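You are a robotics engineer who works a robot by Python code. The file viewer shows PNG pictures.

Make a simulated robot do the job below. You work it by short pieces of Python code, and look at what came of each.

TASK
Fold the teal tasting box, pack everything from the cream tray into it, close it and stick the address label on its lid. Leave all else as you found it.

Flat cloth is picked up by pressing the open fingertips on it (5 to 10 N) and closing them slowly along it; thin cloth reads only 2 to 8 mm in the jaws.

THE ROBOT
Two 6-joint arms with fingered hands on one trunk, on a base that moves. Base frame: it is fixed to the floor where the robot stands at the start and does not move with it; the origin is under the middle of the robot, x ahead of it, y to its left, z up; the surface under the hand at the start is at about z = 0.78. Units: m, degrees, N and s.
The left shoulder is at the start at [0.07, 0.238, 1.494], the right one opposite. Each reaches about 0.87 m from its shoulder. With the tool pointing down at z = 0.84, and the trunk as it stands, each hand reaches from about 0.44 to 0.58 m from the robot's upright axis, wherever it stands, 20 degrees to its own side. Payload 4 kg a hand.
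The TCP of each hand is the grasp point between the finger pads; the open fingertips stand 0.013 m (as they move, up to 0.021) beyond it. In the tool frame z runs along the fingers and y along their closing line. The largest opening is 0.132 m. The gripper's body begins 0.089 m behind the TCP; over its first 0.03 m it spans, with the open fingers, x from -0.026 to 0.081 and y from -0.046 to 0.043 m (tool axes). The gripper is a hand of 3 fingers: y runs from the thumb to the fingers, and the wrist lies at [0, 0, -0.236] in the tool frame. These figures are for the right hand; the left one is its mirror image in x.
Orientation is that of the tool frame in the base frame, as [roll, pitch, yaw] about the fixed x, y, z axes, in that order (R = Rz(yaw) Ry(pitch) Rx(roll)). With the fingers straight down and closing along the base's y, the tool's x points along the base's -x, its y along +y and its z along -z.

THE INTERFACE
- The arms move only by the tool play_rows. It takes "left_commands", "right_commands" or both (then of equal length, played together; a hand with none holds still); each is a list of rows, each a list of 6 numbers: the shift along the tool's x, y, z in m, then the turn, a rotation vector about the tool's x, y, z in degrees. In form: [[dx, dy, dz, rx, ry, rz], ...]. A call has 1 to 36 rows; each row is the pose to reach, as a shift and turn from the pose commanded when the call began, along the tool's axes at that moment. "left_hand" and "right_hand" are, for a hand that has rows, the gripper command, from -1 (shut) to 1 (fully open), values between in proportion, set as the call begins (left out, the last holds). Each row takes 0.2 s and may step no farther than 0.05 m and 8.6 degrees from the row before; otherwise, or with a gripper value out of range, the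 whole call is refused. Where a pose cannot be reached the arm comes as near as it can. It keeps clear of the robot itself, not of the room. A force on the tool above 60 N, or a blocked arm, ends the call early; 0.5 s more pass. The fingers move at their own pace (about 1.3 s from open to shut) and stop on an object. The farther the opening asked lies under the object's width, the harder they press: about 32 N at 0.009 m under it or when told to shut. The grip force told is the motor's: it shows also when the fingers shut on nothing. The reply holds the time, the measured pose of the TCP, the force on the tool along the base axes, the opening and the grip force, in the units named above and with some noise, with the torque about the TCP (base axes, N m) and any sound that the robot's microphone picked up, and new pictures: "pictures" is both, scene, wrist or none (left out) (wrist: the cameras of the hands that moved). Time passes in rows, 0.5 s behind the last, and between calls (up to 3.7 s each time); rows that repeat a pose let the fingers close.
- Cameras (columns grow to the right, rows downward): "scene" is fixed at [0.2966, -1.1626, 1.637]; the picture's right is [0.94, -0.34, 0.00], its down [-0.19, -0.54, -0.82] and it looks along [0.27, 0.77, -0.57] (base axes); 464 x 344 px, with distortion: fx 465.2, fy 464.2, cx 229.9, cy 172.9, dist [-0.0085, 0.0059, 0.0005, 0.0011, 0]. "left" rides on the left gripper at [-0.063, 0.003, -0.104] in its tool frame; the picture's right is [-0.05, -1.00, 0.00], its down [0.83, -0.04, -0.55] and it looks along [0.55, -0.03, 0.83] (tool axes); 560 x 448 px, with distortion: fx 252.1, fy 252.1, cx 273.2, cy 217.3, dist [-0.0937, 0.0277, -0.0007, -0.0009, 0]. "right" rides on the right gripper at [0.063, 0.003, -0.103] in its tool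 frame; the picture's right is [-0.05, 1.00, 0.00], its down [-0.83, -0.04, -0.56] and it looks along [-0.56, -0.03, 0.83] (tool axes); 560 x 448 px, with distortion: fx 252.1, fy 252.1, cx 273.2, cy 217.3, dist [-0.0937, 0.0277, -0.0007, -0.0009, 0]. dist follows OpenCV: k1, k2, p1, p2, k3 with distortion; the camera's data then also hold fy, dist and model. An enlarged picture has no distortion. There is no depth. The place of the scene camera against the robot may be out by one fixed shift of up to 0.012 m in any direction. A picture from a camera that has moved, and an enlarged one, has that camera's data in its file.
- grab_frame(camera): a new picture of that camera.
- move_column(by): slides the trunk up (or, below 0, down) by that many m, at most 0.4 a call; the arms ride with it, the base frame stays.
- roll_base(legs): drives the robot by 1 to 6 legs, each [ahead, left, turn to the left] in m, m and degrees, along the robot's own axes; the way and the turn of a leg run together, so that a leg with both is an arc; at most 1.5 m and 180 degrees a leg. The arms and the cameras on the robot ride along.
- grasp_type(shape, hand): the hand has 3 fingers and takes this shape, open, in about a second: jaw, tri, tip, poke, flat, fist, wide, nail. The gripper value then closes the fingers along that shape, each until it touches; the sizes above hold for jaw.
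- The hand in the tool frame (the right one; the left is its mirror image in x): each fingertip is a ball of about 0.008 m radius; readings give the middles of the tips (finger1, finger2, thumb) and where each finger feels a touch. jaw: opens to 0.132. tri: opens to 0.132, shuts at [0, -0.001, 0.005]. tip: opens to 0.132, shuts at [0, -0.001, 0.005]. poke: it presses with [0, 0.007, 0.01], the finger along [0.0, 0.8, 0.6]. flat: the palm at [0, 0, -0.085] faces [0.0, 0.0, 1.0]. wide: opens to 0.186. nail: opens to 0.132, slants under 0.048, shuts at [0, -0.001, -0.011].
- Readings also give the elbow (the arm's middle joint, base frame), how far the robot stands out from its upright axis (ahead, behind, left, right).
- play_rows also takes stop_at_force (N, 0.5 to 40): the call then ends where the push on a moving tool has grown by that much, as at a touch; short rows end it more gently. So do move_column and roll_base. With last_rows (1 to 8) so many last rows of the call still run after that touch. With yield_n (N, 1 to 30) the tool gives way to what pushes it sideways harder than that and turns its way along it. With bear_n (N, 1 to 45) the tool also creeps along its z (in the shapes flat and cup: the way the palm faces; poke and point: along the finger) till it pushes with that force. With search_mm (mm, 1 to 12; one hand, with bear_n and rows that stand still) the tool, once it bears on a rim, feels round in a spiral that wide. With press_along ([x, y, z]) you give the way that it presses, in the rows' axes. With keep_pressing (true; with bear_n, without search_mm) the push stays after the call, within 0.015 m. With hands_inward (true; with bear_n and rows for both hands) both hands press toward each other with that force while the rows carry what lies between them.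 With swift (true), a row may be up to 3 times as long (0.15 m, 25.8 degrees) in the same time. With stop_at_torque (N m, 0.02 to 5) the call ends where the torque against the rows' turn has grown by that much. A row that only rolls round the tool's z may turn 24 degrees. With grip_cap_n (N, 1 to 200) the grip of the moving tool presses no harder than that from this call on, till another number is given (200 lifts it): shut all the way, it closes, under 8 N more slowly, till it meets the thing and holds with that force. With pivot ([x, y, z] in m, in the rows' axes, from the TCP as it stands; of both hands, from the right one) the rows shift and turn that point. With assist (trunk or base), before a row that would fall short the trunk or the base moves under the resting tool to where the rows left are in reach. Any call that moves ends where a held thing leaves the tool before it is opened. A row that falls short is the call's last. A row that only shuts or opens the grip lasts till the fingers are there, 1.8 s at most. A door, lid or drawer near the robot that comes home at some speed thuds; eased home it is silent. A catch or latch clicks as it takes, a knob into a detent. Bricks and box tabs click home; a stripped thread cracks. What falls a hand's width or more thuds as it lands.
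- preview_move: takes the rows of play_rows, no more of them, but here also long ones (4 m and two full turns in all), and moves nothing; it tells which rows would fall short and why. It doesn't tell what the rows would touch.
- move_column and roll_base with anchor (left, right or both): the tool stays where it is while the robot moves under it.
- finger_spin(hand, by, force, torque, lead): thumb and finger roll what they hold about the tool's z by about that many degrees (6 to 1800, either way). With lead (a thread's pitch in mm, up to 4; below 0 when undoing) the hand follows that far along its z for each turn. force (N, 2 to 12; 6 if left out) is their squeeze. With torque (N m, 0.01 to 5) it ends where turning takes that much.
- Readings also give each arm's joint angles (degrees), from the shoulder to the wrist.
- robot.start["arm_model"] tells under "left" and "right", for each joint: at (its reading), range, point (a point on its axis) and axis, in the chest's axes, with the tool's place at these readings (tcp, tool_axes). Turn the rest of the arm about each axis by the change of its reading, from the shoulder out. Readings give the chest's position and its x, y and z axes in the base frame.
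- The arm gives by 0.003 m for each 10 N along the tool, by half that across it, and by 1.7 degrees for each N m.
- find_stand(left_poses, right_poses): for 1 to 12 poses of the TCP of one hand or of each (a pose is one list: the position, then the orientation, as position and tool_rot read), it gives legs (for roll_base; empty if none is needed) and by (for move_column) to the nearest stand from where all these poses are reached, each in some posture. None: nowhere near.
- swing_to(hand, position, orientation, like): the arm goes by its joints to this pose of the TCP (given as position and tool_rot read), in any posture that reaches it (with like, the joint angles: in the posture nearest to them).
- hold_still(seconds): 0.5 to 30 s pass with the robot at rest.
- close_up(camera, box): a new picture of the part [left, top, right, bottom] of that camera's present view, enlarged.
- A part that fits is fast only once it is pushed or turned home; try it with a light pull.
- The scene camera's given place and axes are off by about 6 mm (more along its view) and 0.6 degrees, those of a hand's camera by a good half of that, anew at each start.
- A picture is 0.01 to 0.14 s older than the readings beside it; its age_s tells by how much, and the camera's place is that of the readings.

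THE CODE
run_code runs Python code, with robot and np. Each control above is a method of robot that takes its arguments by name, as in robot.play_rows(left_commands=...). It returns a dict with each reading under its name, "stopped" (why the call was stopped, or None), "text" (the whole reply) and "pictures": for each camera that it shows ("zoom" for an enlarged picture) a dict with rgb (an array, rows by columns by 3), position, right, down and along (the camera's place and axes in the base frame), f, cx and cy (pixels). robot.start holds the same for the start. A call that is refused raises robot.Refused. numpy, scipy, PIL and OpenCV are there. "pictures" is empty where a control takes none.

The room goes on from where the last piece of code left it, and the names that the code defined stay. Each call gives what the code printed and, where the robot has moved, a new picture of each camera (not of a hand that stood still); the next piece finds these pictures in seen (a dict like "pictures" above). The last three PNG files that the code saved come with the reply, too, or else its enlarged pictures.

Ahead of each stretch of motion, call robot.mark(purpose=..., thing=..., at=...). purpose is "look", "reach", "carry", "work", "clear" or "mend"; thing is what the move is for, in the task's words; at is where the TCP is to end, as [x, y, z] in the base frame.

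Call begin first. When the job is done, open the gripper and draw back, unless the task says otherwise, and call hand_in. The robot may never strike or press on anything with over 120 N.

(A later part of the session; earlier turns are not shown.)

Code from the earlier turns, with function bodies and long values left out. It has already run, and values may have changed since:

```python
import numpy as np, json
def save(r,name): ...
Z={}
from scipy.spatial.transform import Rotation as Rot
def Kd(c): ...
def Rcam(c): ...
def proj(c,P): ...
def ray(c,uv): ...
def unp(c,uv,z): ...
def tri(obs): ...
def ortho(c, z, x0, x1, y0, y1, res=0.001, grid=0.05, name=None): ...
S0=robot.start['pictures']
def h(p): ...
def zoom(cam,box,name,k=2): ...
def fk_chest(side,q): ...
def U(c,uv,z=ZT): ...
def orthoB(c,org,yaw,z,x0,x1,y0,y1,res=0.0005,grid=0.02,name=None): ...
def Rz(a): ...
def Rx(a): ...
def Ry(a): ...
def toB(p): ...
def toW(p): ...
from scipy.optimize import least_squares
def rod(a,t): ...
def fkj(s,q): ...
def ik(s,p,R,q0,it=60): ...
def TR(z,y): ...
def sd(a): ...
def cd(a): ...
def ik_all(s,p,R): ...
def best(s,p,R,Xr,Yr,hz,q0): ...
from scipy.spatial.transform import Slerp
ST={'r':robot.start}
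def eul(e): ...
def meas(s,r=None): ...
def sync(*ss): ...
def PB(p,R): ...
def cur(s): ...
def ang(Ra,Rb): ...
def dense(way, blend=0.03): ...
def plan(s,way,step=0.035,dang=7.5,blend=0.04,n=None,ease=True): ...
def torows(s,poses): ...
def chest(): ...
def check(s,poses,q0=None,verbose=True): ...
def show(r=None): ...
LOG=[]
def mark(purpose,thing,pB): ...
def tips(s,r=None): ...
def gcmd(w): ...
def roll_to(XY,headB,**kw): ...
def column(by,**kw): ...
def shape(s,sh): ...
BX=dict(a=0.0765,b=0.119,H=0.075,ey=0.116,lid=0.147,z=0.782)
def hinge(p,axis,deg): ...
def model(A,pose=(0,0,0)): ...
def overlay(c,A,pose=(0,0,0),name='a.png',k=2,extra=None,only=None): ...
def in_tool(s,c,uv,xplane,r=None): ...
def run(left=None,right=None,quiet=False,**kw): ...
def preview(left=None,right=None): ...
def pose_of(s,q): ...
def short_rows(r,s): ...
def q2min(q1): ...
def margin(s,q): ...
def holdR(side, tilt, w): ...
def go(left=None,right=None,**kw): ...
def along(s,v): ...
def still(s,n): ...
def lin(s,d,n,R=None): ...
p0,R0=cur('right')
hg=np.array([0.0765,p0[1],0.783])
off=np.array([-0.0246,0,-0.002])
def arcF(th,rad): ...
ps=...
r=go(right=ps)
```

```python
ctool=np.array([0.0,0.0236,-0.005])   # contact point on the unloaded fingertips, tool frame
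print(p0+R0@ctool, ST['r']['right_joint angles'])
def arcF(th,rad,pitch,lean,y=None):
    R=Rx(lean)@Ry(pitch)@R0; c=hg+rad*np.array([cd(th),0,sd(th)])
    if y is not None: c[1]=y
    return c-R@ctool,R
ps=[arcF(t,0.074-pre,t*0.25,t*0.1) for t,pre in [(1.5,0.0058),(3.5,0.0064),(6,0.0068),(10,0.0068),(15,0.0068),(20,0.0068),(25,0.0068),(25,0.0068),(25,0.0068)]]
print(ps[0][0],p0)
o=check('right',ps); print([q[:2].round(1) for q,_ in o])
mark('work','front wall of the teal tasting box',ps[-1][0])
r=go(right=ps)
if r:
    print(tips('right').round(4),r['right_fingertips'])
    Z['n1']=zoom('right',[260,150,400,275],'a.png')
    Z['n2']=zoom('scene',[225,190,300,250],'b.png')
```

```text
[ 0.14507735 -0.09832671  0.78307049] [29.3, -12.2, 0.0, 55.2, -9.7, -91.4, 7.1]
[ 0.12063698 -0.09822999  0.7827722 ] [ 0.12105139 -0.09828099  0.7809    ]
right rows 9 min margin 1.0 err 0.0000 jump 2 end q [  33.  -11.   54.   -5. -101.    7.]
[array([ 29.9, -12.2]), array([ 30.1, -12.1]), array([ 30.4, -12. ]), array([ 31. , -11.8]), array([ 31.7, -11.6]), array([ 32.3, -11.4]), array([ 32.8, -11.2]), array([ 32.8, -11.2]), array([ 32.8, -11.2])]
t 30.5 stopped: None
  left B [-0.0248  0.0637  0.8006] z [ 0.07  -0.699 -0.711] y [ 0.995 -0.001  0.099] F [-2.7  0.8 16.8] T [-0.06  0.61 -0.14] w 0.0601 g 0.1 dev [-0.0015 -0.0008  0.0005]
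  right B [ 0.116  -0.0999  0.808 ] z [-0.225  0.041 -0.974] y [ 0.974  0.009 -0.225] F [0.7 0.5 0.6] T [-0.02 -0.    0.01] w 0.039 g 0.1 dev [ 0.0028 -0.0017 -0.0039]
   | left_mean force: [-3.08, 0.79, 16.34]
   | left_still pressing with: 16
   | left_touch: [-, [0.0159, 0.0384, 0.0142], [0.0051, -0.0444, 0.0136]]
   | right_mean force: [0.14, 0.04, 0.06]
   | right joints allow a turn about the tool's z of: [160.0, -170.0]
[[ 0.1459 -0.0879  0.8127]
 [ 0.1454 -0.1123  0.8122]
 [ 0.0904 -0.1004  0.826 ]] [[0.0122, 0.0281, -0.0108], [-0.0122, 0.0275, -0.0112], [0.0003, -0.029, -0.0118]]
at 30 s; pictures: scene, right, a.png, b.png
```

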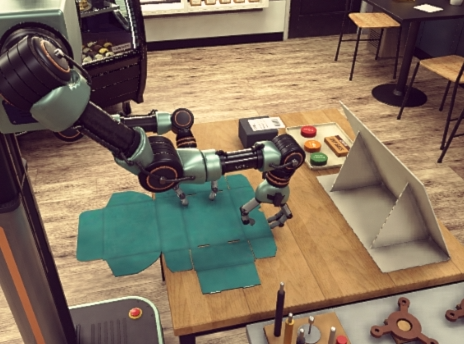

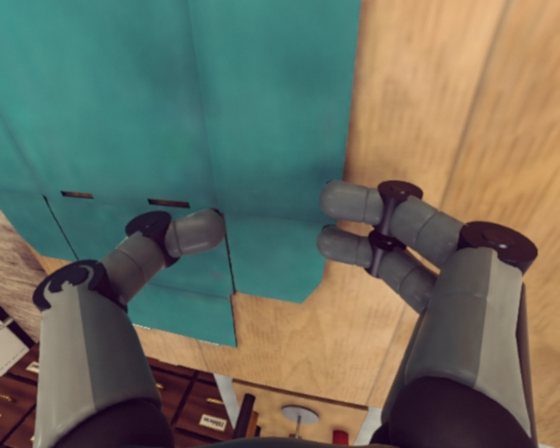

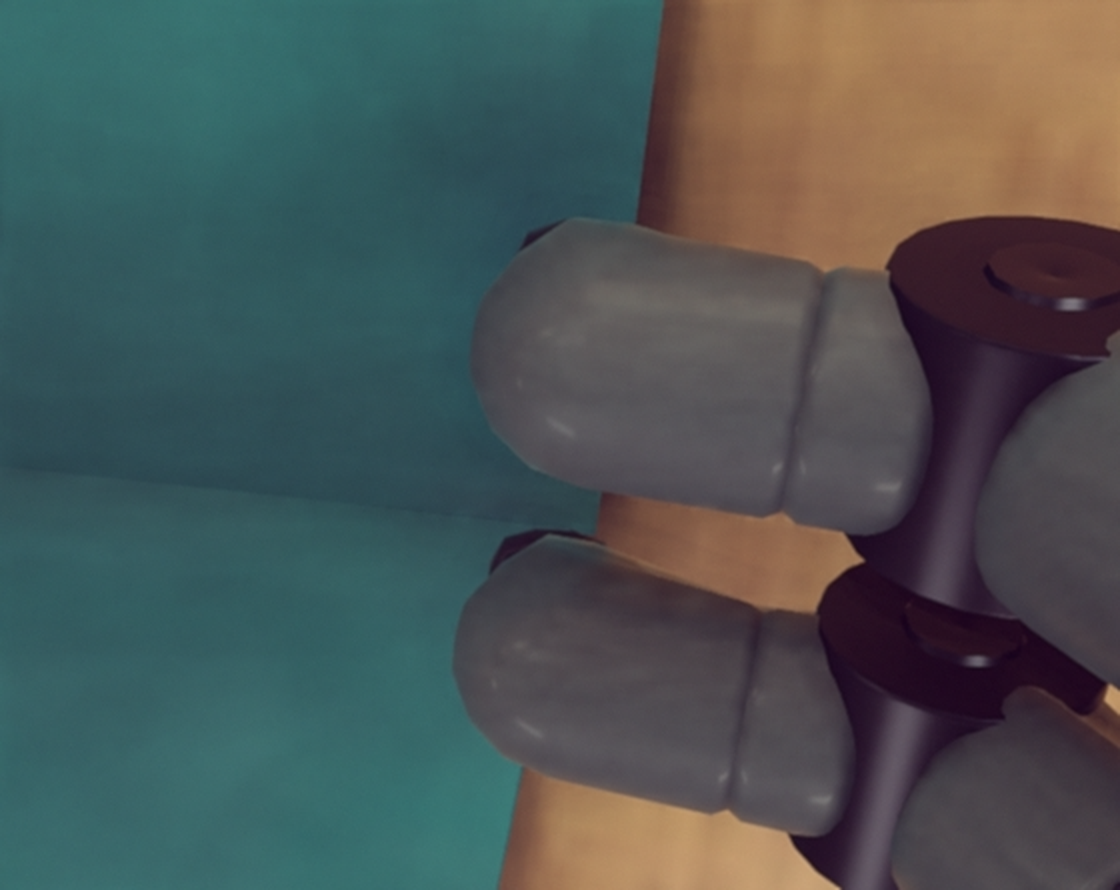

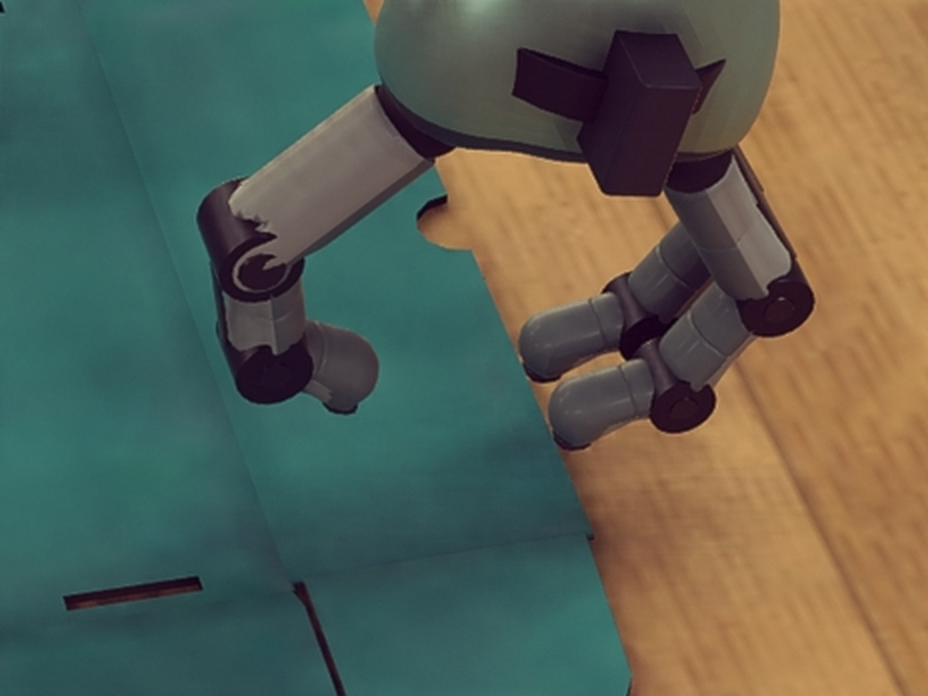

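```python
c=robot.grab_frame(camera='right')['pictures']['right']; overlay(c,{},name='a.png',extra=tips('right'))
c=robot.grab_frame(camera='left')['pictures']['left']; overlay(c,{},name='b.png',extra=tips('left'))
c=zoom('scene',[70,150,290,305],'c.png'); overlay(c,{},name='c.png')
print(toB(ST['r']['chest position']),[toB(x['chest position']).round(4) for x in LOG[-6:]])
```

```text
[-0.40744837  0.02426719  1.3301    ] [array([-0.3793, -0.0049,  1.3297]), array([-0.4051,  0.0255,  1.3306]), array([-0.4074,  0.0258,  1.3309]), array([-0.4089,  0.0253,  1.3312]), array([-0.4074,  0.0246,  1.3301]), array([-0.4074,  0.0243,  1.3301])]
at 30 s; pictures: a.png, b.png, c.png
```

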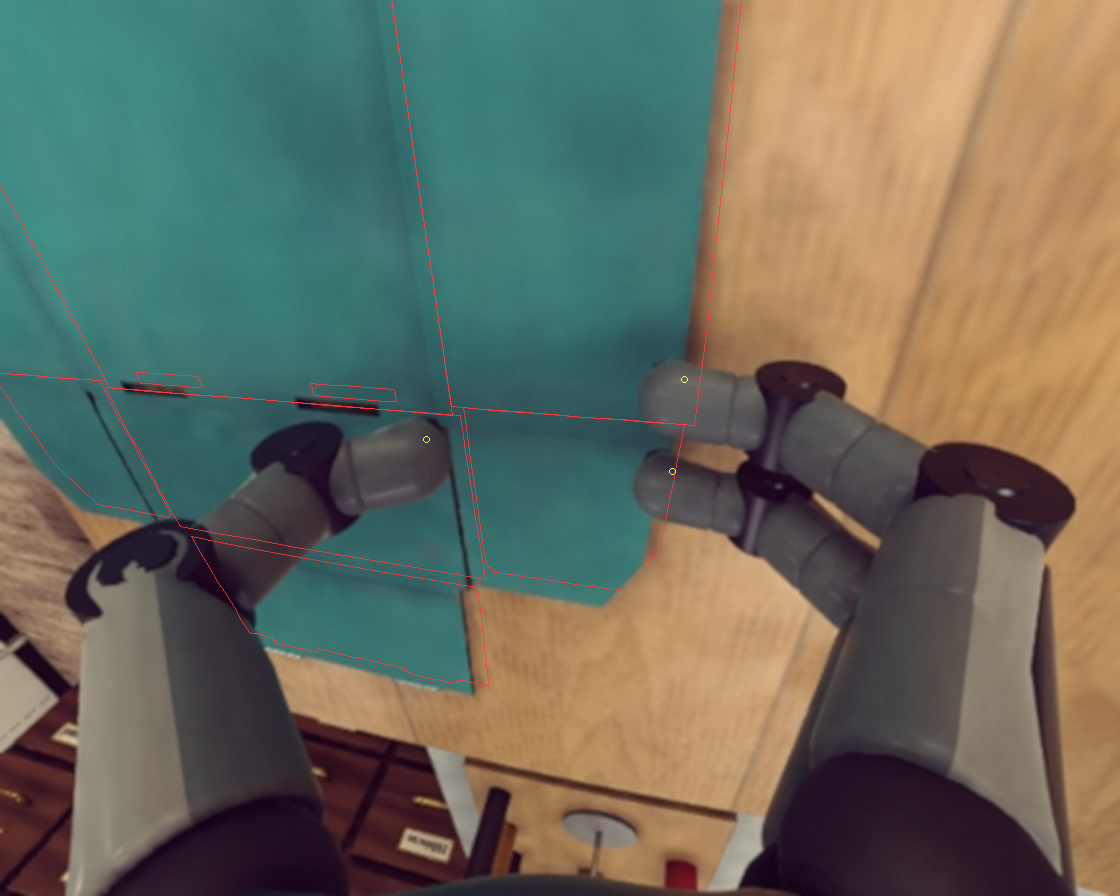

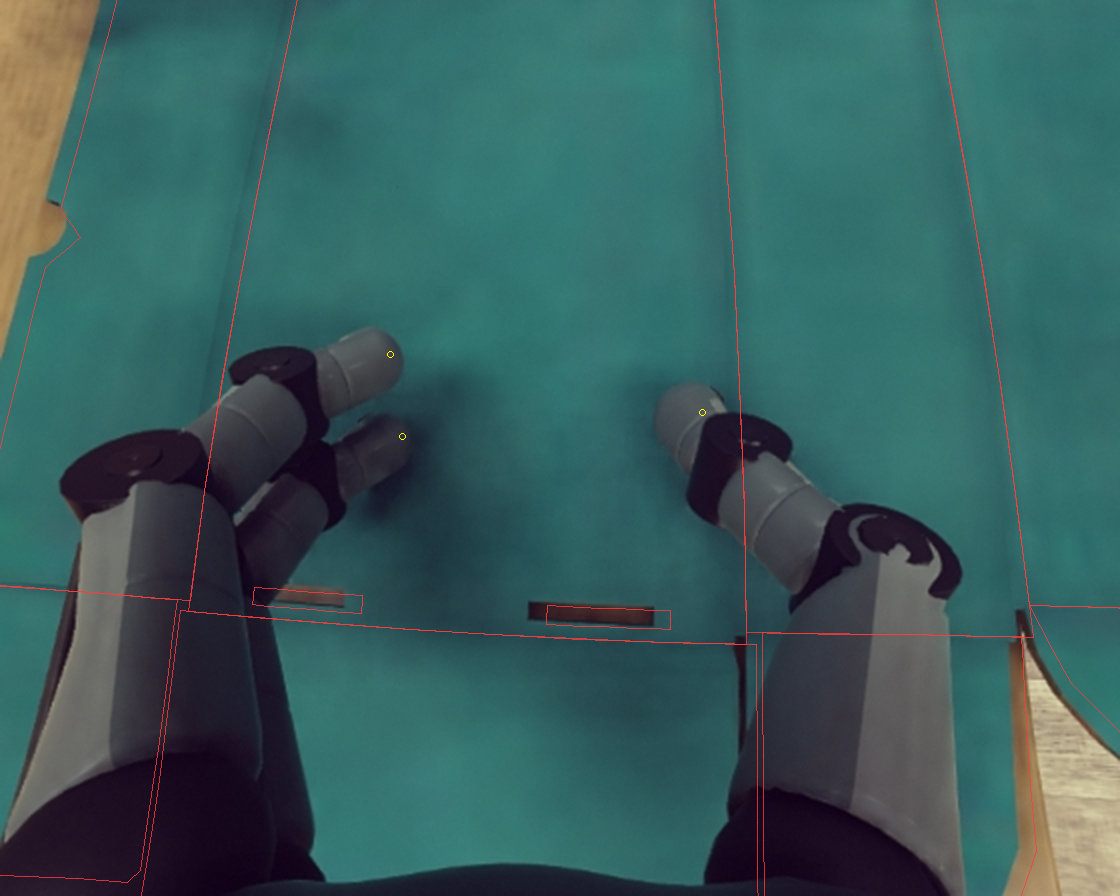

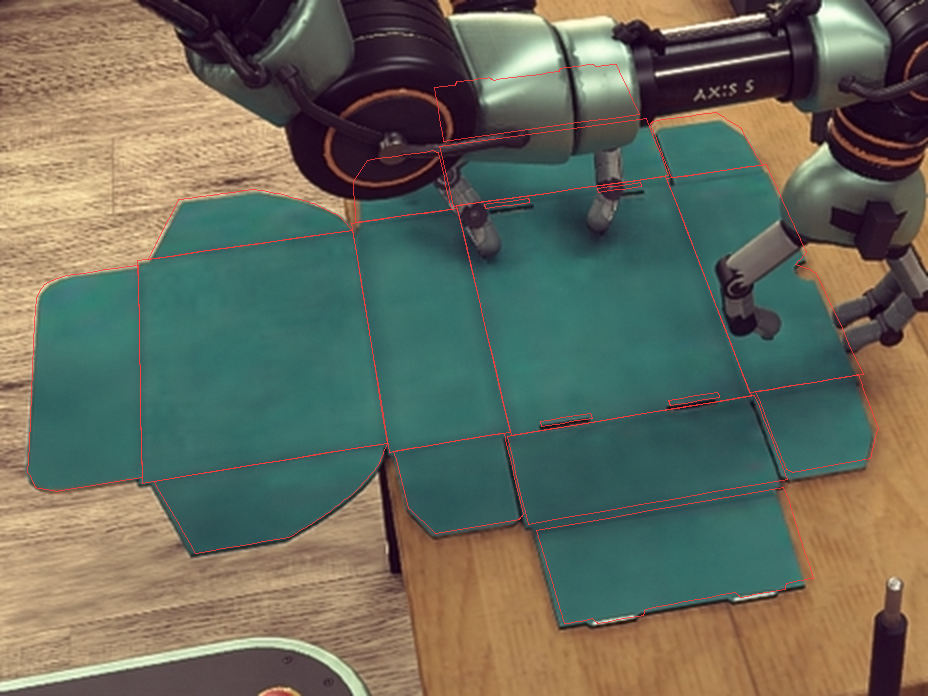

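```python
Z['n1']=zoom('right',[295,165,390,275],'a.png')
Z['n2']=zoom('scene',[258,208,292,234],'b.png')
Z['n3']=zoom('left',[310,170,405,250],'c.png')
for r in LOG[-5:]:
    print(r['left_fingertips'],r.get('left_touch'),r.get('right_touch'))
```

```text
[[-0.0114, 0.0383, 0.0052], [0.0126, 0.0379, 0.0054], [-0.0003, -0.0388, 0.0037]] None None
[[-0.0114, 0.0383, 0.0052], [0.0125, 0.0379, 0.0062], [-0.0003, -0.0388, 0.0037]] [None, [0.0155, 0.0398, 0.0144], [0.0046, -0.0443, 0.014]] None
[[-0.0114, 0.0383, 0.0052], [0.0118, 0.0378, 0.0048], [-0.0003, -0.0388, 0.0037]] [None, [0.0163, 0.0393, 0.0143], [0.0047, -0.0428, 0.014]] [[0.0119, 0.0275, -0.0025], [-0.0118, 0.0284, -0.0031], None]
[[-0.0114, 0.0383, 0.0052], [0.0118, 0.0378, 0.0048], [-0.0003, -0.0388, 0.0037]] [None, [0.0156, 0.0391, 0.0139], [0.005, -0.0437, 0.0143]] [[0.0109, 0.0245, -0.0047], [-0.0121, 0.0255, -0.0044], None]
[[-0.0114, 0.0383, 0.0052], [0.0118, 0.0378, 0.0048], [-0.0003, -0.0388, 0.0037]] [None, [0.0159, 0.0384, 0.0142], [0.0051, -0.0444, 0.0136]] None
at 30 s; pictures: a.png, b.png, c.png
```

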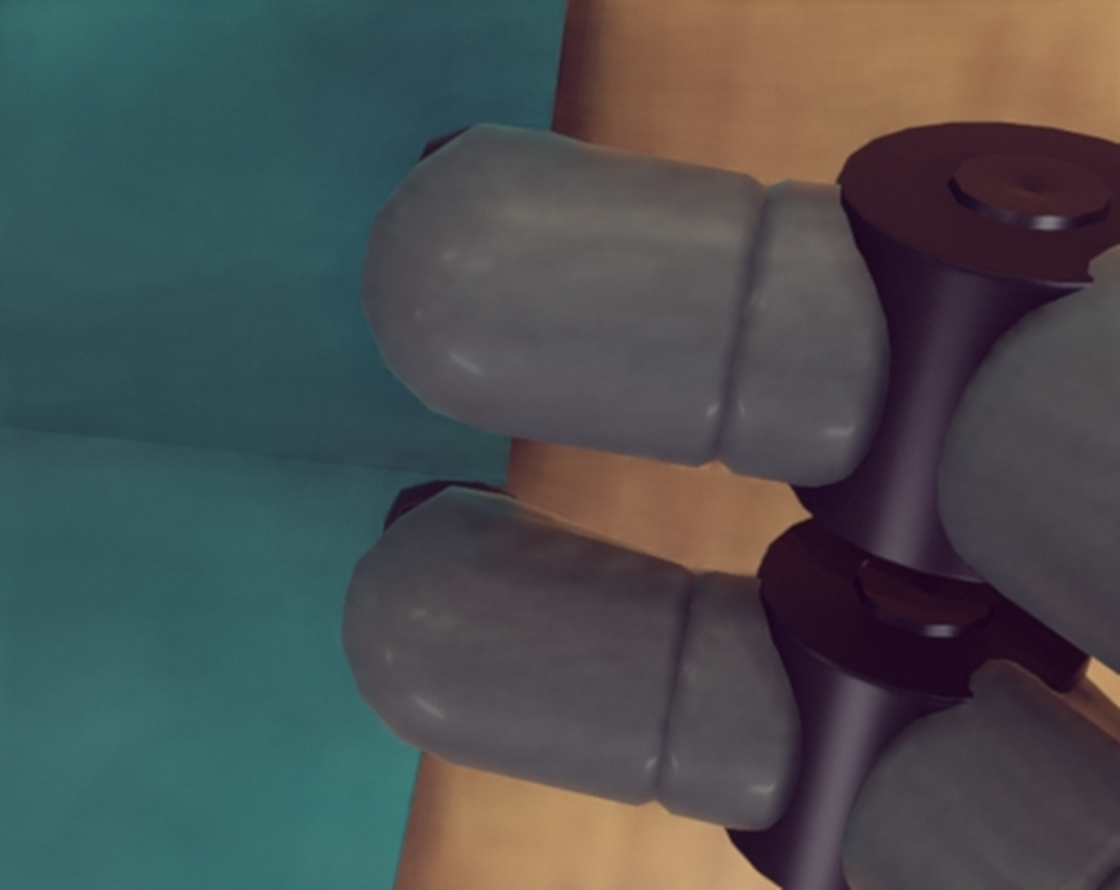

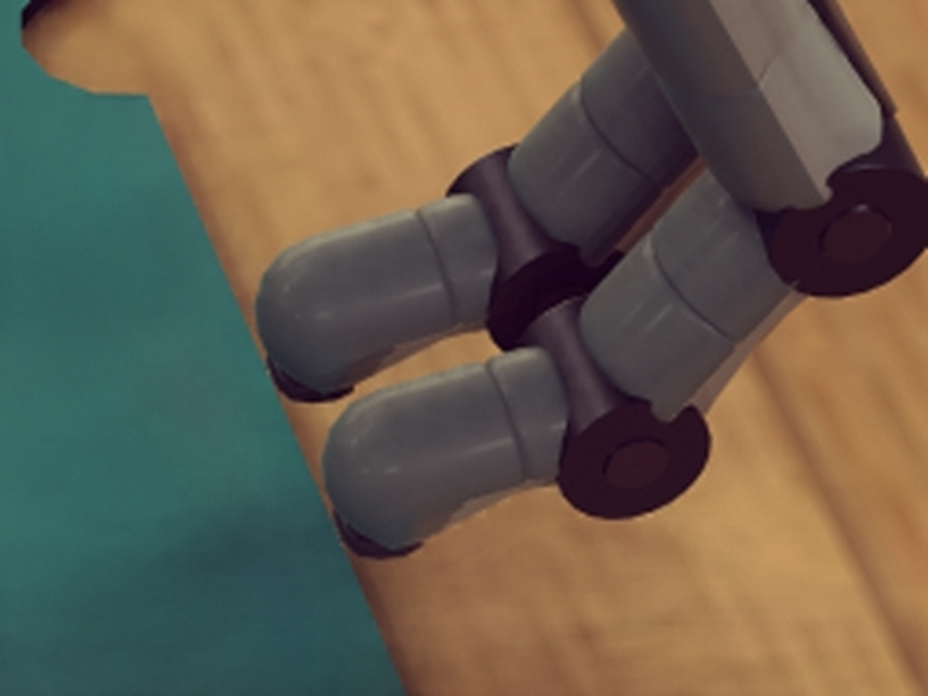

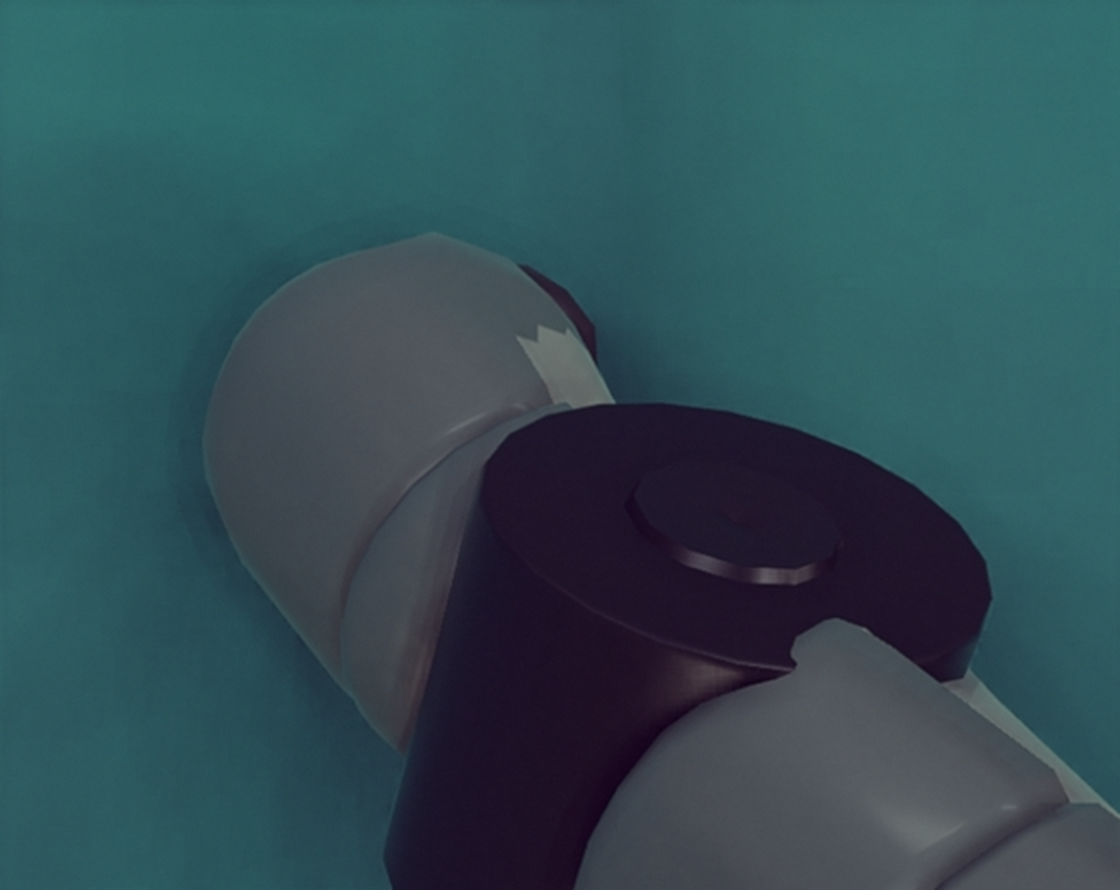

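```python
rs=robot.start; rn=ST['r']
cR_=robot.grab_frame(camera='right')['pictures']['right']; cL_=robot.grab_frame(camera='left')['pictures']['left']
def corr(c,x):
    # x: shift (3) along the camera's axes, turn (3, degrees) about them
    R=Rcam(c).T; R2=R@Rot.from_rotvec(x[3:],degrees=True).as_matrix(); d=dict(c)
    d['position']=c['position']+R@x[:3]; d['right'],d['down'],d['along']=R2[:,0],R2[:,1],R2[:,2]; return d
def tipW(r,s,i): p,R=meas(s,r); return p+R@np.array(r[s+'_fingertips'][i])
def camtool(c,s):
    # nominal mount, to place tips relative to the camera without pose noise
    return None
MOUNT={}
for s in ('left','right'):
    p,R=meas(s,rs); c=S0[s]; MOUNT[s]=(R.T@(c['position']-p),R.T@Rcam(c).T)
def tipC(c,s,t):
    o,M=MOUNT[s]; return c['position']+Rcam(c).T@M.T@(np.array(t)-o)
sil=[('right',Z['n1'],rn['right_fingertips'][0],[h(p) for p in [(363,280),(370,225),(382,203),(378,340),(425,402),(420,162)]]),
('right',Z['n1'],rn['right_fingertips'][1],[h(p) for p in [(343,620),(352,575),(365,550),(358,690),(400,738)]]),
('right',Z['r5'],[0.012,0.074,0.005],[h(p) for p in [(273,250),(280,215),(330,160),(380,145),(420,142)]]),
('right',Z['r5'],[-0.012,0.074,0.005],[h(p) for p in [(207,490),(215,455),(250,420),(300,405)]]),
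('right',Z['r1'],[0,-0.0755,0.004],[(126,350),(120,328),(100,316),(75,313),(55,320)]),
('left',Z['n3'],[0,-0.0388,0.004],[h(p) for p in [(204,440),(212,390),(235,340),(300,275),(360,248),(432,233),(490,248)]]),
('left',Z['l3'],[0,-0.0755,0.004],[h(p) for p in [(580,320),(585,290),(640,238),(700,215),(760,210)]]),
('left',Z['l4'],[-0.012,0.074,0.005],[h(p) for p in [(55,90),(40,45),(5,32)]]),
('left',Z['l4'],[0.012,0.074,0.005],[h(p) for p in [(92,195),(75,162),(40,155)]])]
# blank features: name -> box coords (start values), observations (time, cam, picture, pixel)
feat={'sRn_a':(-.057,-.111),'sRn_b':(-.025,-.111),'sRf_a':(.025,-.111),'sRf_b':(.057,-.111),'iRn':(-.072,-.272),'iRf':(.072,-.272),'oRf':(.079,-.194),'eFRb':(.132,-.189),'eFRc':(.145,-.165),'FRc':(.1515,-.116),
'sLn_a':(-.057,.111),'sLn_b':(-.025,.111),'sLf_a':(.025,.111),'hingeL':(-.1515,.108),'lidL':(-.299,.108),'flapL':(-.27,.172),'notchR':(.1515,-.011),'notchL':(.1515,.011)}
obs=[('sRn_a',0,'right',Z['r3'],h((988,285))),('sRn_b',0,'right',Z['r3'],h((987,447))),('sRf_a',0,'right',Z['r3'],h((987,674))),('sRf_b',0,'right',Z['r3'],h((987,803))),
('iRn',0,'right',Z['r3'],h((103,153))),('iRf',0,'right',Z['r3'],h((259,824))),('oRf',0,'right',Z['r3'],h((617,866))),('eFRb',0,'right',Z['r4'],h((134,523))),('eFRc',0,'right',Z['r4'],h((250,572))),('FRc',0,'right',Z['r4'],h((467,598))),('notchR',0,'right',Z['r4'],h((935,620))),('notchL',0,'right',Z['r4'],h((1030,625))),
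('sRn_a',0,'scene',Z['s3'],h((683,183))),('sRn_b',0,'scene',Z['s3'],h((821,161))),('sRf_a',0,'scene',Z['s2'],h((105,417))),('sRf_b',0,'scene',Z['s2'],h((240,395))),('iRn',0,'scene',Z['s1'],h((149,560))),('iRf',0,'scene',Z['s1'],h((821,437))),('oRf',0,'scene',Z['s1'],h((751,171))),('eFRb',0,'scene',Z['s2'],h((655,579))),('eFRc',0,'scene',Z['s2'],h((675,493))),('FRc',0,'scene',Z['s2'],h((632,352))),('notchR',0,'scene',Z['s2'],h((505,70))),('notchL',0,'scene',Z['s2'],h((477,15))),
('hingeL',0,'scene',Z['s8'],h((607,177))),('lidL',0,'scene',Z['s8'],h((306,221))),('flapL',0,'scene',Z['s8'],h((365,137))),('sLn_a',0,'scene',Z['s8'],h((789,149))),('sLn_b',0,'scene',Z['s8'],h((847,141))),
('sLn_a',0,'left',Z['l2'],h((851,574))),('sLn_b',0,'left',Z['l2'],h((922,424))),('sLf_a',0,'left',Z['l2'],h((1052,155))),('hingeL',0,'left',Z['l3'],h((595,118))),('lidL',0,'left',Z['l3'],h((372,580))),('flapL',0,'left',Z['l3'],h((190,475))),
('sRn_a',1,'right',cR_,h((122,381))),('sRn_b',1,'right',cR_,h((184,386))),('sRf_a',1,'right',cR_,h((295,398))),('sRf_b',1,'right',cR_,h((379,404))),('iRf',1,'right',cR_,h((473,693))),('oRf',1,'right',cR_,h((470,588))),('eFRb',1,'right',cR_,h((604,605))),('FRc',1,'right',Z['n1'],h((508,480))),
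('sLn_a',1,'left',cL_,h((654,607))),('sLn_b',1,'left',cL_,h((528,602))),('sLf_a',1,'left',cL_,h((345,591))),('notchR',1,'left',cL_,h((48,199))),('notchL',1,'left',cL_,h((29,258))),('hingeL',1,'left',cL_,h((1017,610)))]
names=list(feat); F0=np.array([feat[n] for n in names])
def unpack(x): return dict(left=x[0:6],right=x[6:12],scene=x[12:18]),x[18:21],x[21:24],x[24],x[25],F0+x[26:].reshape(-1,2)
def res(x):
    C,P0,P1,z,rad,F=unpack(x); out=[]
    for s,c,t,uvs in sil:
        cc=corr(c,C[s]); v=ray(cc,uvs); d=np.linalg.norm(np.cross(v,tipC(c,s,t)-cc['position']),axis=1); out+=list((d-rad)/0.0007)
    for n,t,s,c,uv in obs:
        P=(P0,P1)[t]; f=F[names.index(n)]; W=toW(Rz(P[2])@[f[0],f[1],0]+[P[0],P[1],z]); cc=corr(c,C[s]); out+=list(np.cross(ray(cc,uv)[0],W-cc['position'])/0.0007)
    for s in C: out+=list(C[s][:3]/(0.006 if s=='scene' else 0.003))+list(C[s][3:]/(0.6 if s=='scene' else 0.35))
    out+=[(z-0.7826)/0.0006,(rad-0.008)/0.0005]+list(x[26:]/0.001)
    return np.array(out)
x0=np.zeros(26+F0.size); x0[24]=0.783; x0[25]=0.008
sol=least_squares(res,x0,x_scale='jac'); CAL,P0,P1,z_,rad_,F_=unpack(sol.x)
np.set_printoptions(suppress=True,linewidth=160)
print({k:v.round(4) for k,v in CAL.items()}); print('pose0',P0.round(4),'pose1',P1.round(4),z_,rad_,'rms',np.sqrt(np.mean(sol.fun**2)))
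print({n:f.round(4).tolist() for n,f in zip(names,F_)})
cc=corr(Z['n1'],CAL['right']); print('DIP',in_tool('right',cc,h((1030,188)),0.0225).round(4))
cc=corr(cR_,CAL['right']); print('thumb DIP',in_tool('right',cc,h((297,443)),0.010).round(4),'PIP',in_tool('right',cc,h((130,572)),0.012).round(4),'f PIP',in_tool('right',cc,h((1000,485)),0.0235).round(4))
cc=corr(Z['n3'],CAL['left']); print('left thumb DIP',in_tool('left',cc,h((735,515)),-0.0105).round(4))
```

```text
{'left': array([ 0.005 , -0.0008,  0.0038,  0.1259,  0.0305,  0.2814]), 'right': array([ 0.0007, -0.0016,  0.0036,  0.0521, -0.0521,  0.019 ]), 'scene': array([-0.0015,  0.0006, -0.0063,  0.1594,  0.047 , -0.1421])}
pose0 [ 0.001  -0.0016  0.0426] pose1 [-0.0024 -0.0029 -0.9918] 0.7828034290393723 0.00847488542264427 rms 0.5932842223642854
{'sRn_a': [-0.0562, -0.1109], 'sRn_b': [-0.0245, -0.1109], 'sRf_a': [0.025, -0.111], 'sRf_b': [0.057, -0.1109], 'iRn': [-0.0709, -0.2709], 'iRf': [0.0713, -0.2711], 'oRf': [0.0784, -0.1935], 'eFRb': [0.1324, -0.189], 'eFRc': [0.145, -0.1645], 'FRc': [0.1503, -0.1168], 'sLn_a': [-0.0561, 0.11], 'sLn_b': [-0.0247, 0.1102], 'sLf_a': [0.0245, 0.1102], 'hingeL': [-0.1507, 0.1082], 'lidL': [-0.2997, 0.1081], 'flapL': [-0.27, 0.1718], 'notchR': [0.1509, -0.0111], 'notchL': [0.1509, 0.0111]}
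DIP [ 0.0225  0.0423 -0.0283]
thumb DIP [ 0.01   -0.0494 -0.0227] PIP [ 0.012  -0.0592 -0.0569] f PIP [ 0.0235  0.0535 -0.0587]
left thumb DIP [-0.0105 -0.0437 -0.0194]
at 30 s; pictures: none, as the robot has not moved
```

```python
def cal(c,s): return corr(c,CAL[s])
c=cal(Z['n2'],'scene')
for nm,uv,xp in [('ball2',(397,473),-0.012),('DIP2',(637,462),-0.0225),('PIP2',(857,233),-0.024),('ball1',(328,312),0.012)]:
    print(nm,in_tool('right',c,h(uv),xp).round(4))
Z['n4']=zoom('scene',[236,198,290,238],'a.png')
Z['n5']=zoom('right',[130,185,240,275],'b.png')
print(ST['r']['right_fingertips'])
```

```text
ball2 [-0.012   0.0278 -0.0119]
DIP2 [-0.0225  0.0469 -0.0234]
PIP2 [-0.024   0.0599 -0.0554]
ball1 [ 0.012   0.0279 -0.012 ]
[[0.0122, 0.0281, -0.0108], [-0.0122, 0.0275, -0.0112], [0.0003, -0.029, -0.0118]]
at 30 s; pictures: a.png, b.png
```

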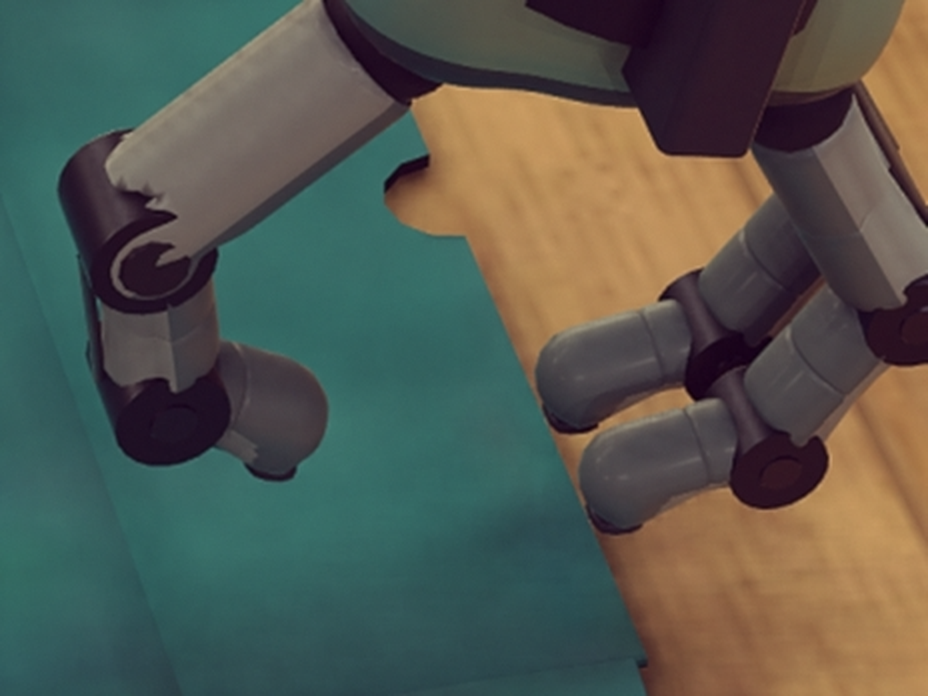

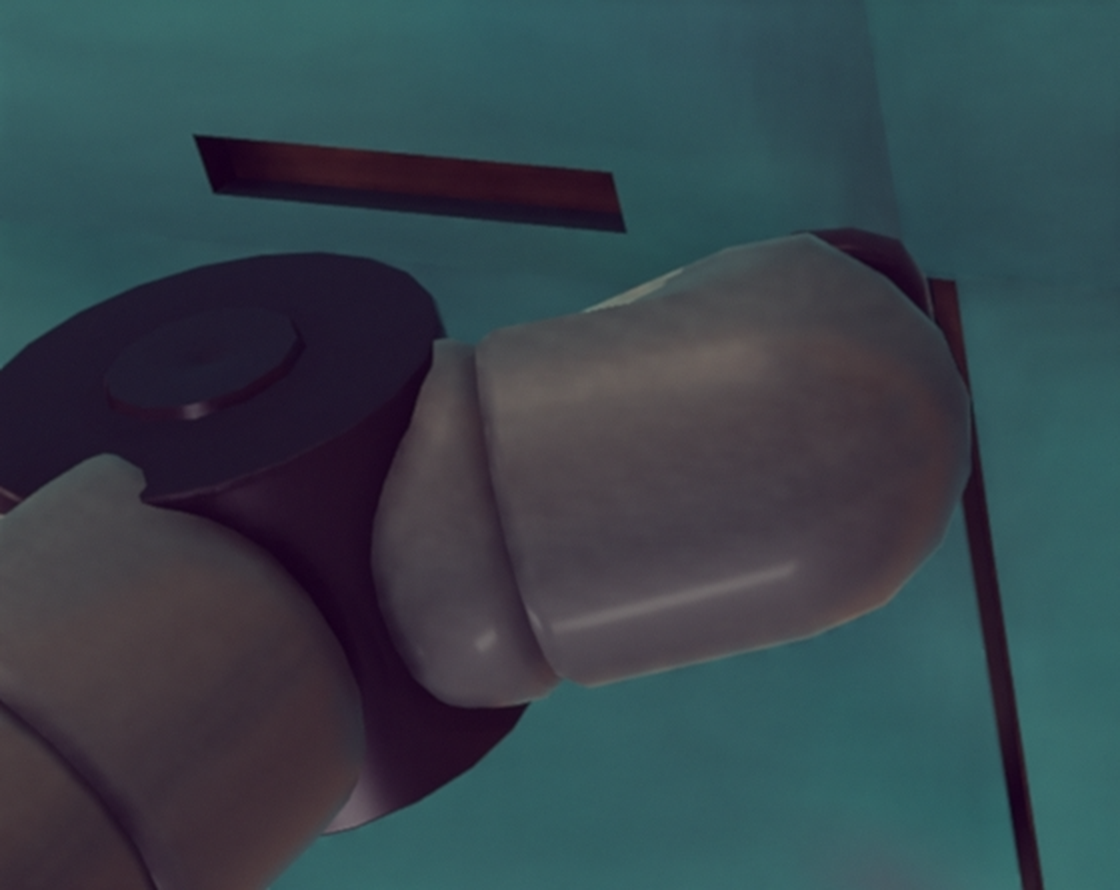

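```python
sync()
RN2=TR([-sd(21),0,-cd(21)],[1,0,0])
fb=np.array([0,0.028,-0.011])   # middle of the two finger balls in nail shape
def at_ball(c,R,b=fb): return np.array(c,float)-R@b,R
pL,RL=cur('left')
pl=plan('left',[(pL+[-0.01,0,0.022],RL),(pL+[-0.20,0,0.022],RL),(pL+[-0.24,0,0.016],RL)],step=0.045,blend=0.02)
pr=plan('right',[at_ball([0.162,-0.095,0.808],TR([-sd(17),0,-cd(17)],[1,0,0])),at_ball([0.165,-0.095,0.7905],RN2)],n=len(pl),blend=0.01)
check('left',pl); check('right',pr)
mark('mend','tip the teal tasting box up by its lid',pl[-1][0])
r=go(pl,pr)
if r: print(tips('left').round(4),tips('right').round(4))
```

```text
left rows 7 min margin -2.4 err 0.0000 jump 8 end q [-52. -11. 124.  39. -78. -22.]
right rows 7 min margin 2.6 err 0.0192 jump 19 end q [ 58. -10.   5.  -2. -83.  11.]
NOT RUN: left hand would fall short: row 4, 5, 6, 7 (row 4: the arm would meet the robot's body; short by 0.012 m and 0.0 degrees; another posture of the arm reaches the last pose; with assist the robot looks for a place from which the rows are in reach)
right hand would fall short: row 6, 7 (row 6: the arm is stretched; short by 0.005 m and 1.0 degrees; the last pose is in reach with the trunk moved by -0.05 m; with assist the robot looks for a place from which the rows are in reach)
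left fingertips at the last pose, as now bent (base frame): [[0.364, -0.117, 0.816], [0.368, -0.1, 0.799], [0.29, -0.099, 0.8]]
right fingertips at the last pose, as now bent (base frame): [[0.738, -0.293, 0.792], [0.735, -0.317, 0.792], [0.684, -0.299, 0.813]]
at 30 s; pictures: scene
```

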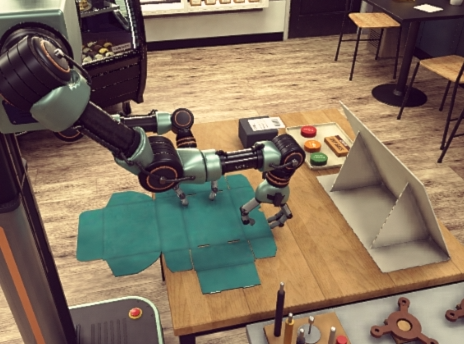

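```python
mark('mend','tip the teal tasting box up by its lid',[-0.26,0.088,0.816])
r=column(-0.04,anchor='both'); show(r)
RN2=TR([-sd(19),0,-cd(19)],[1,0,0])
pL,RL=cur('left')
pl=plan('left',[(pL+[-0.01,0.003,0.022],RL),([-0.21,0.088,0.822],RL),([-0.26,0.09,0.815],RL)],step=0.045,blend=0.02)
pr=plan('right',[at_ball([0.161,-0.095,0.808],TR([-sd(16),0,-cd(16)],[1,0,0])),at_ball([0.163,-0.095,0.7905],RN2)],n=len(pl),blend=0.01)
check('left',pl); check('right',pr)
r=go(pl,pr)
if r: print(tips('left').round(4),tips('right').round(4))
```

```text
t 31.8 stopped: None
  left B [-0.0245  0.0638  0.8008] z [ 0.07  -0.698 -0.712] y [ 0.995 -0.002  0.1  ] F [-3.2 -0.5 13.8] T [-0.06  0.35  0.01] w 0.0599 g 0.1 dev [0. 0. 0.]
  right B [ 0.1126 -0.0996  0.8086] z [-0.227  0.042 -0.973] y [ 0.974  0.01  -0.226] F [ 0.8 -0.2  0.5] T [-0.03  0.03  0.02] w 0.039 g 0.1 dev [0. 0. 0.]
   | left_still pressing with: 16
   | left_touch: [-, [0.0162, 0.0386, 0.0157], [0.0058, -0.044, 0.014]]
left rows 7 min margin 1.6 err 0.0000 jump 8 end q [-53.  -4. 131.  43. -80. -14.]
right rows 7 min margin 2.3 err 0.0000 jump 6 end q [ 47. -11.  31.  -4. -98.  10.]
t 33.7 stopped: None
  left B [-0.2568  0.0912  0.8068] z [ 0.075 -0.693 -0.717] y [ 0.994 -0.004  0.107] F [-0.  -0.8 -0.3] T [-0.04 -0.03  0.  ] w 0.0596 g 0.0 dev [ 0.0032  0.0012 -0.0082]
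  right B [ 0.1348 -0.0948  0.79  ] z [-0.331 -0.002 -0.944] y [ 0.944  0.001 -0.331] F [-0.1  0.3 -0.6] T [ 0.   -0.02  0.  ] w 0.039 g 0.1 dev [0.0019 0.0002 0.0008]
   | left joints allow a turn about the tool's z of: [150.0, -180.0]
   | right joints allow a turn about the tool's z of: [160.0, -180.0]
[[-0.2192  0.0792  0.815 ]
 [-0.2177  0.0955  0.7989]
 [-0.2951  0.0886  0.8002]] [[ 0.1649 -0.0826  0.7909]
 [ 0.1645 -0.107   0.7915]
 [ 0.1113 -0.0946  0.8107]]
at 34 s; pictures: scene, right, left
```

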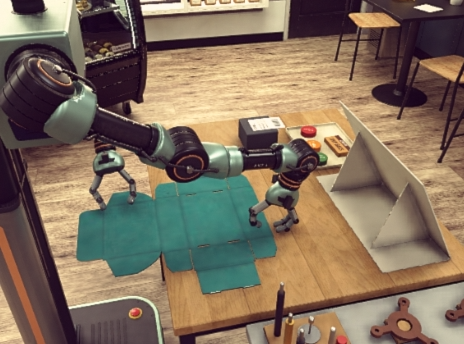

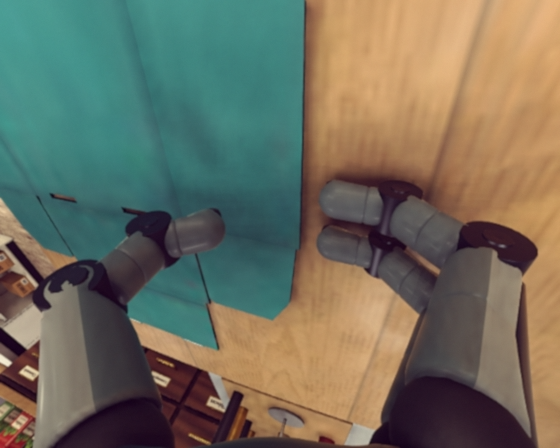

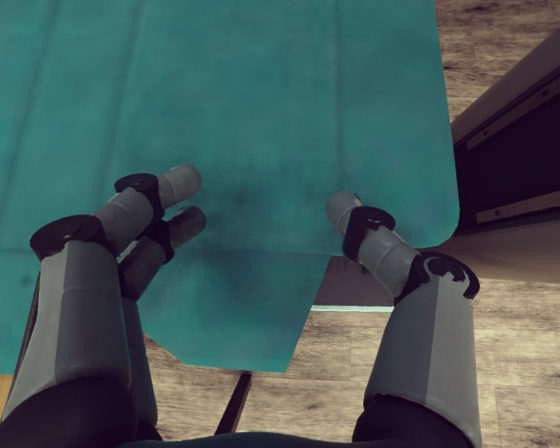

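```python
sync()
mark('work','tip the teal tasting box up by its lid',cur('left')[0]+[0,0,-0.0125])
ps=lin('left',[0,0,-0.0125],4)
r=go(left=ps+[ps[-1]]*2)
print(tips('left').round(4))
POSE=(-0.0024,-0.0029,-1.0)
c=cal(zoom('scene',[70,160,300,305],'a.png'),'scene'); overlay(c,{},POSE,name='a.png')
c=cal(robot.grab_frame(camera='right')['pictures']['right'],'right'); overlay(c,{},POSE,name='b.png')
```

```text
t 35.1 stopped: None
  left B [-0.2607  0.0929  0.7951] z [ 0.074 -0.695 -0.715] y [ 0.994 -0.004  0.107] F [-0.4  0.5  0.5] T [ 0.02 -0.03  0.01] w 0.06 g 0.1 dev [-0.0039  0.0017  0.0008]
  right B [ 0.1351 -0.0947  0.79  ] z [-0.329 -0.002 -0.944] y [ 0.944 -0.001 -0.329] F [1.4 0.6 0. ] T [ 0.01 -0.01  0.01] w 0.039 g 0.1 dev [0.0003 0.0001 0.    ]
   | left_mean force: [-0.11, -0.49, 1.12]
   | left_touch: [-, [0.0155, 0.0398, 0.0136], -]
   | right_mean force: [-0.05, 0.24, 0.34]
   | left joints allow a turn about the tool's z of: [150.0, -180.0]
[[-0.2231  0.0809  0.8034]
 [-0.2214  0.0988  0.7868]
 [-0.299   0.0902  0.7885]]
at 35 s; pictures: scene, left, a.png, b.png
```

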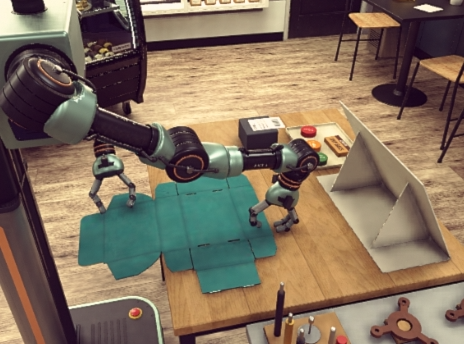

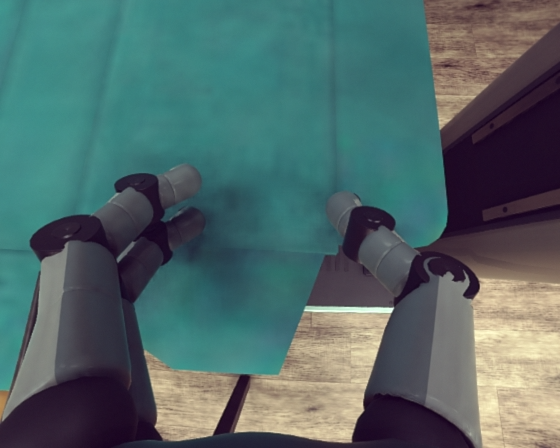

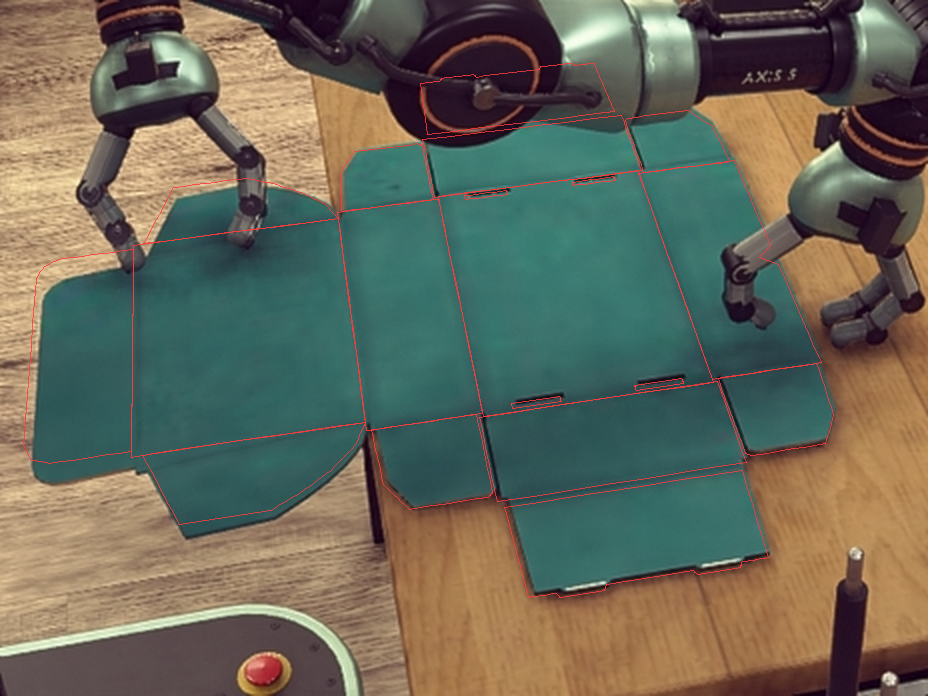

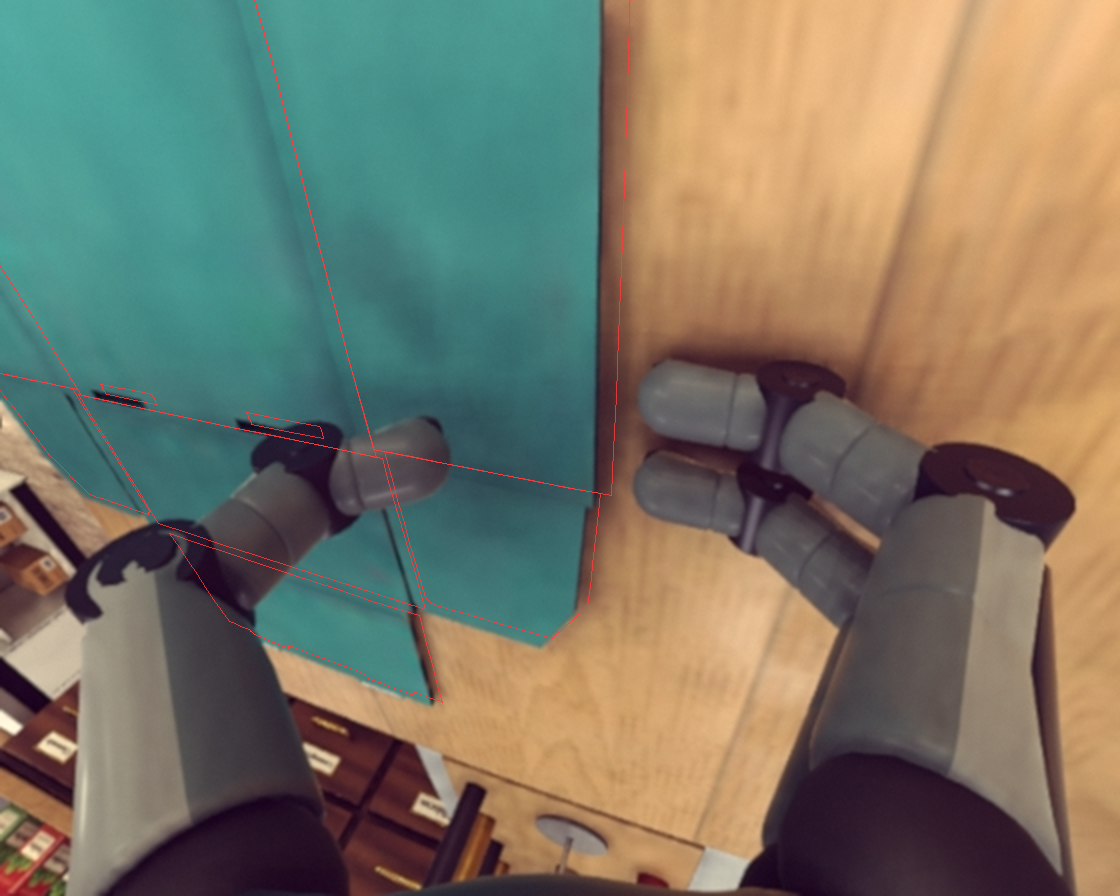

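```python
ps=lin('left',[0,0,-0.005],3)
mark('work','tip the teal tasting box up by its lid',ps[-1][0])
r=go(left=ps+[ps[-1]]*2)
print(tips('left').round(4))
c1=cal(zoom('scene',[70,160,300,305],'a.png'),'scene'); overlay(c1,{},POSE,name='a.png')
c2=cal(robot.grab_frame(camera='right')['pictures']['right'],'right'); overlay(c2,{},POSE,name='b.png')
c3=cal(zoom('scene',[235,200,305,262],'c.png'),'scene')
```

```text
t 36.3 stopped: None
  left B [-0.26    0.09    0.7891] z [ 0.078 -0.694 -0.716] y [ 0.994 -0.001  0.11 ] F [-0.8  1.2  0.6] T [ 0.03 -0.08  0.02] w 0.0593 g 0.0 dev [-0.0032 -0.0012 -0.0002]
  right B [ 0.1351 -0.0946  0.79  ] z [-0.329 -0.002 -0.944] y [ 0.944 -0.001 -0.329] F [-0.6  0.2  0. ] T [-0.03 -0.   -0.02] w 0.039 g 0.1 dev [0.0003 0.0002 0.    ]
   | left_mean force: [0.1, 0.53, 1.66]
   | left_touch: [-, [0.0157, 0.0375, 0.0153], -]
   | right_mean force: [0.0, -0.18, -0.15]
   | left joints allow a turn about the tool's z of: [150.0, -190.0]
[[-0.2224  0.0782  0.7974]
 [-0.2207  0.095   0.781 ]
 [-0.2983  0.0873  0.7824]]
at 36 s; pictures: scene, left, a.png, b.png, c.png
```

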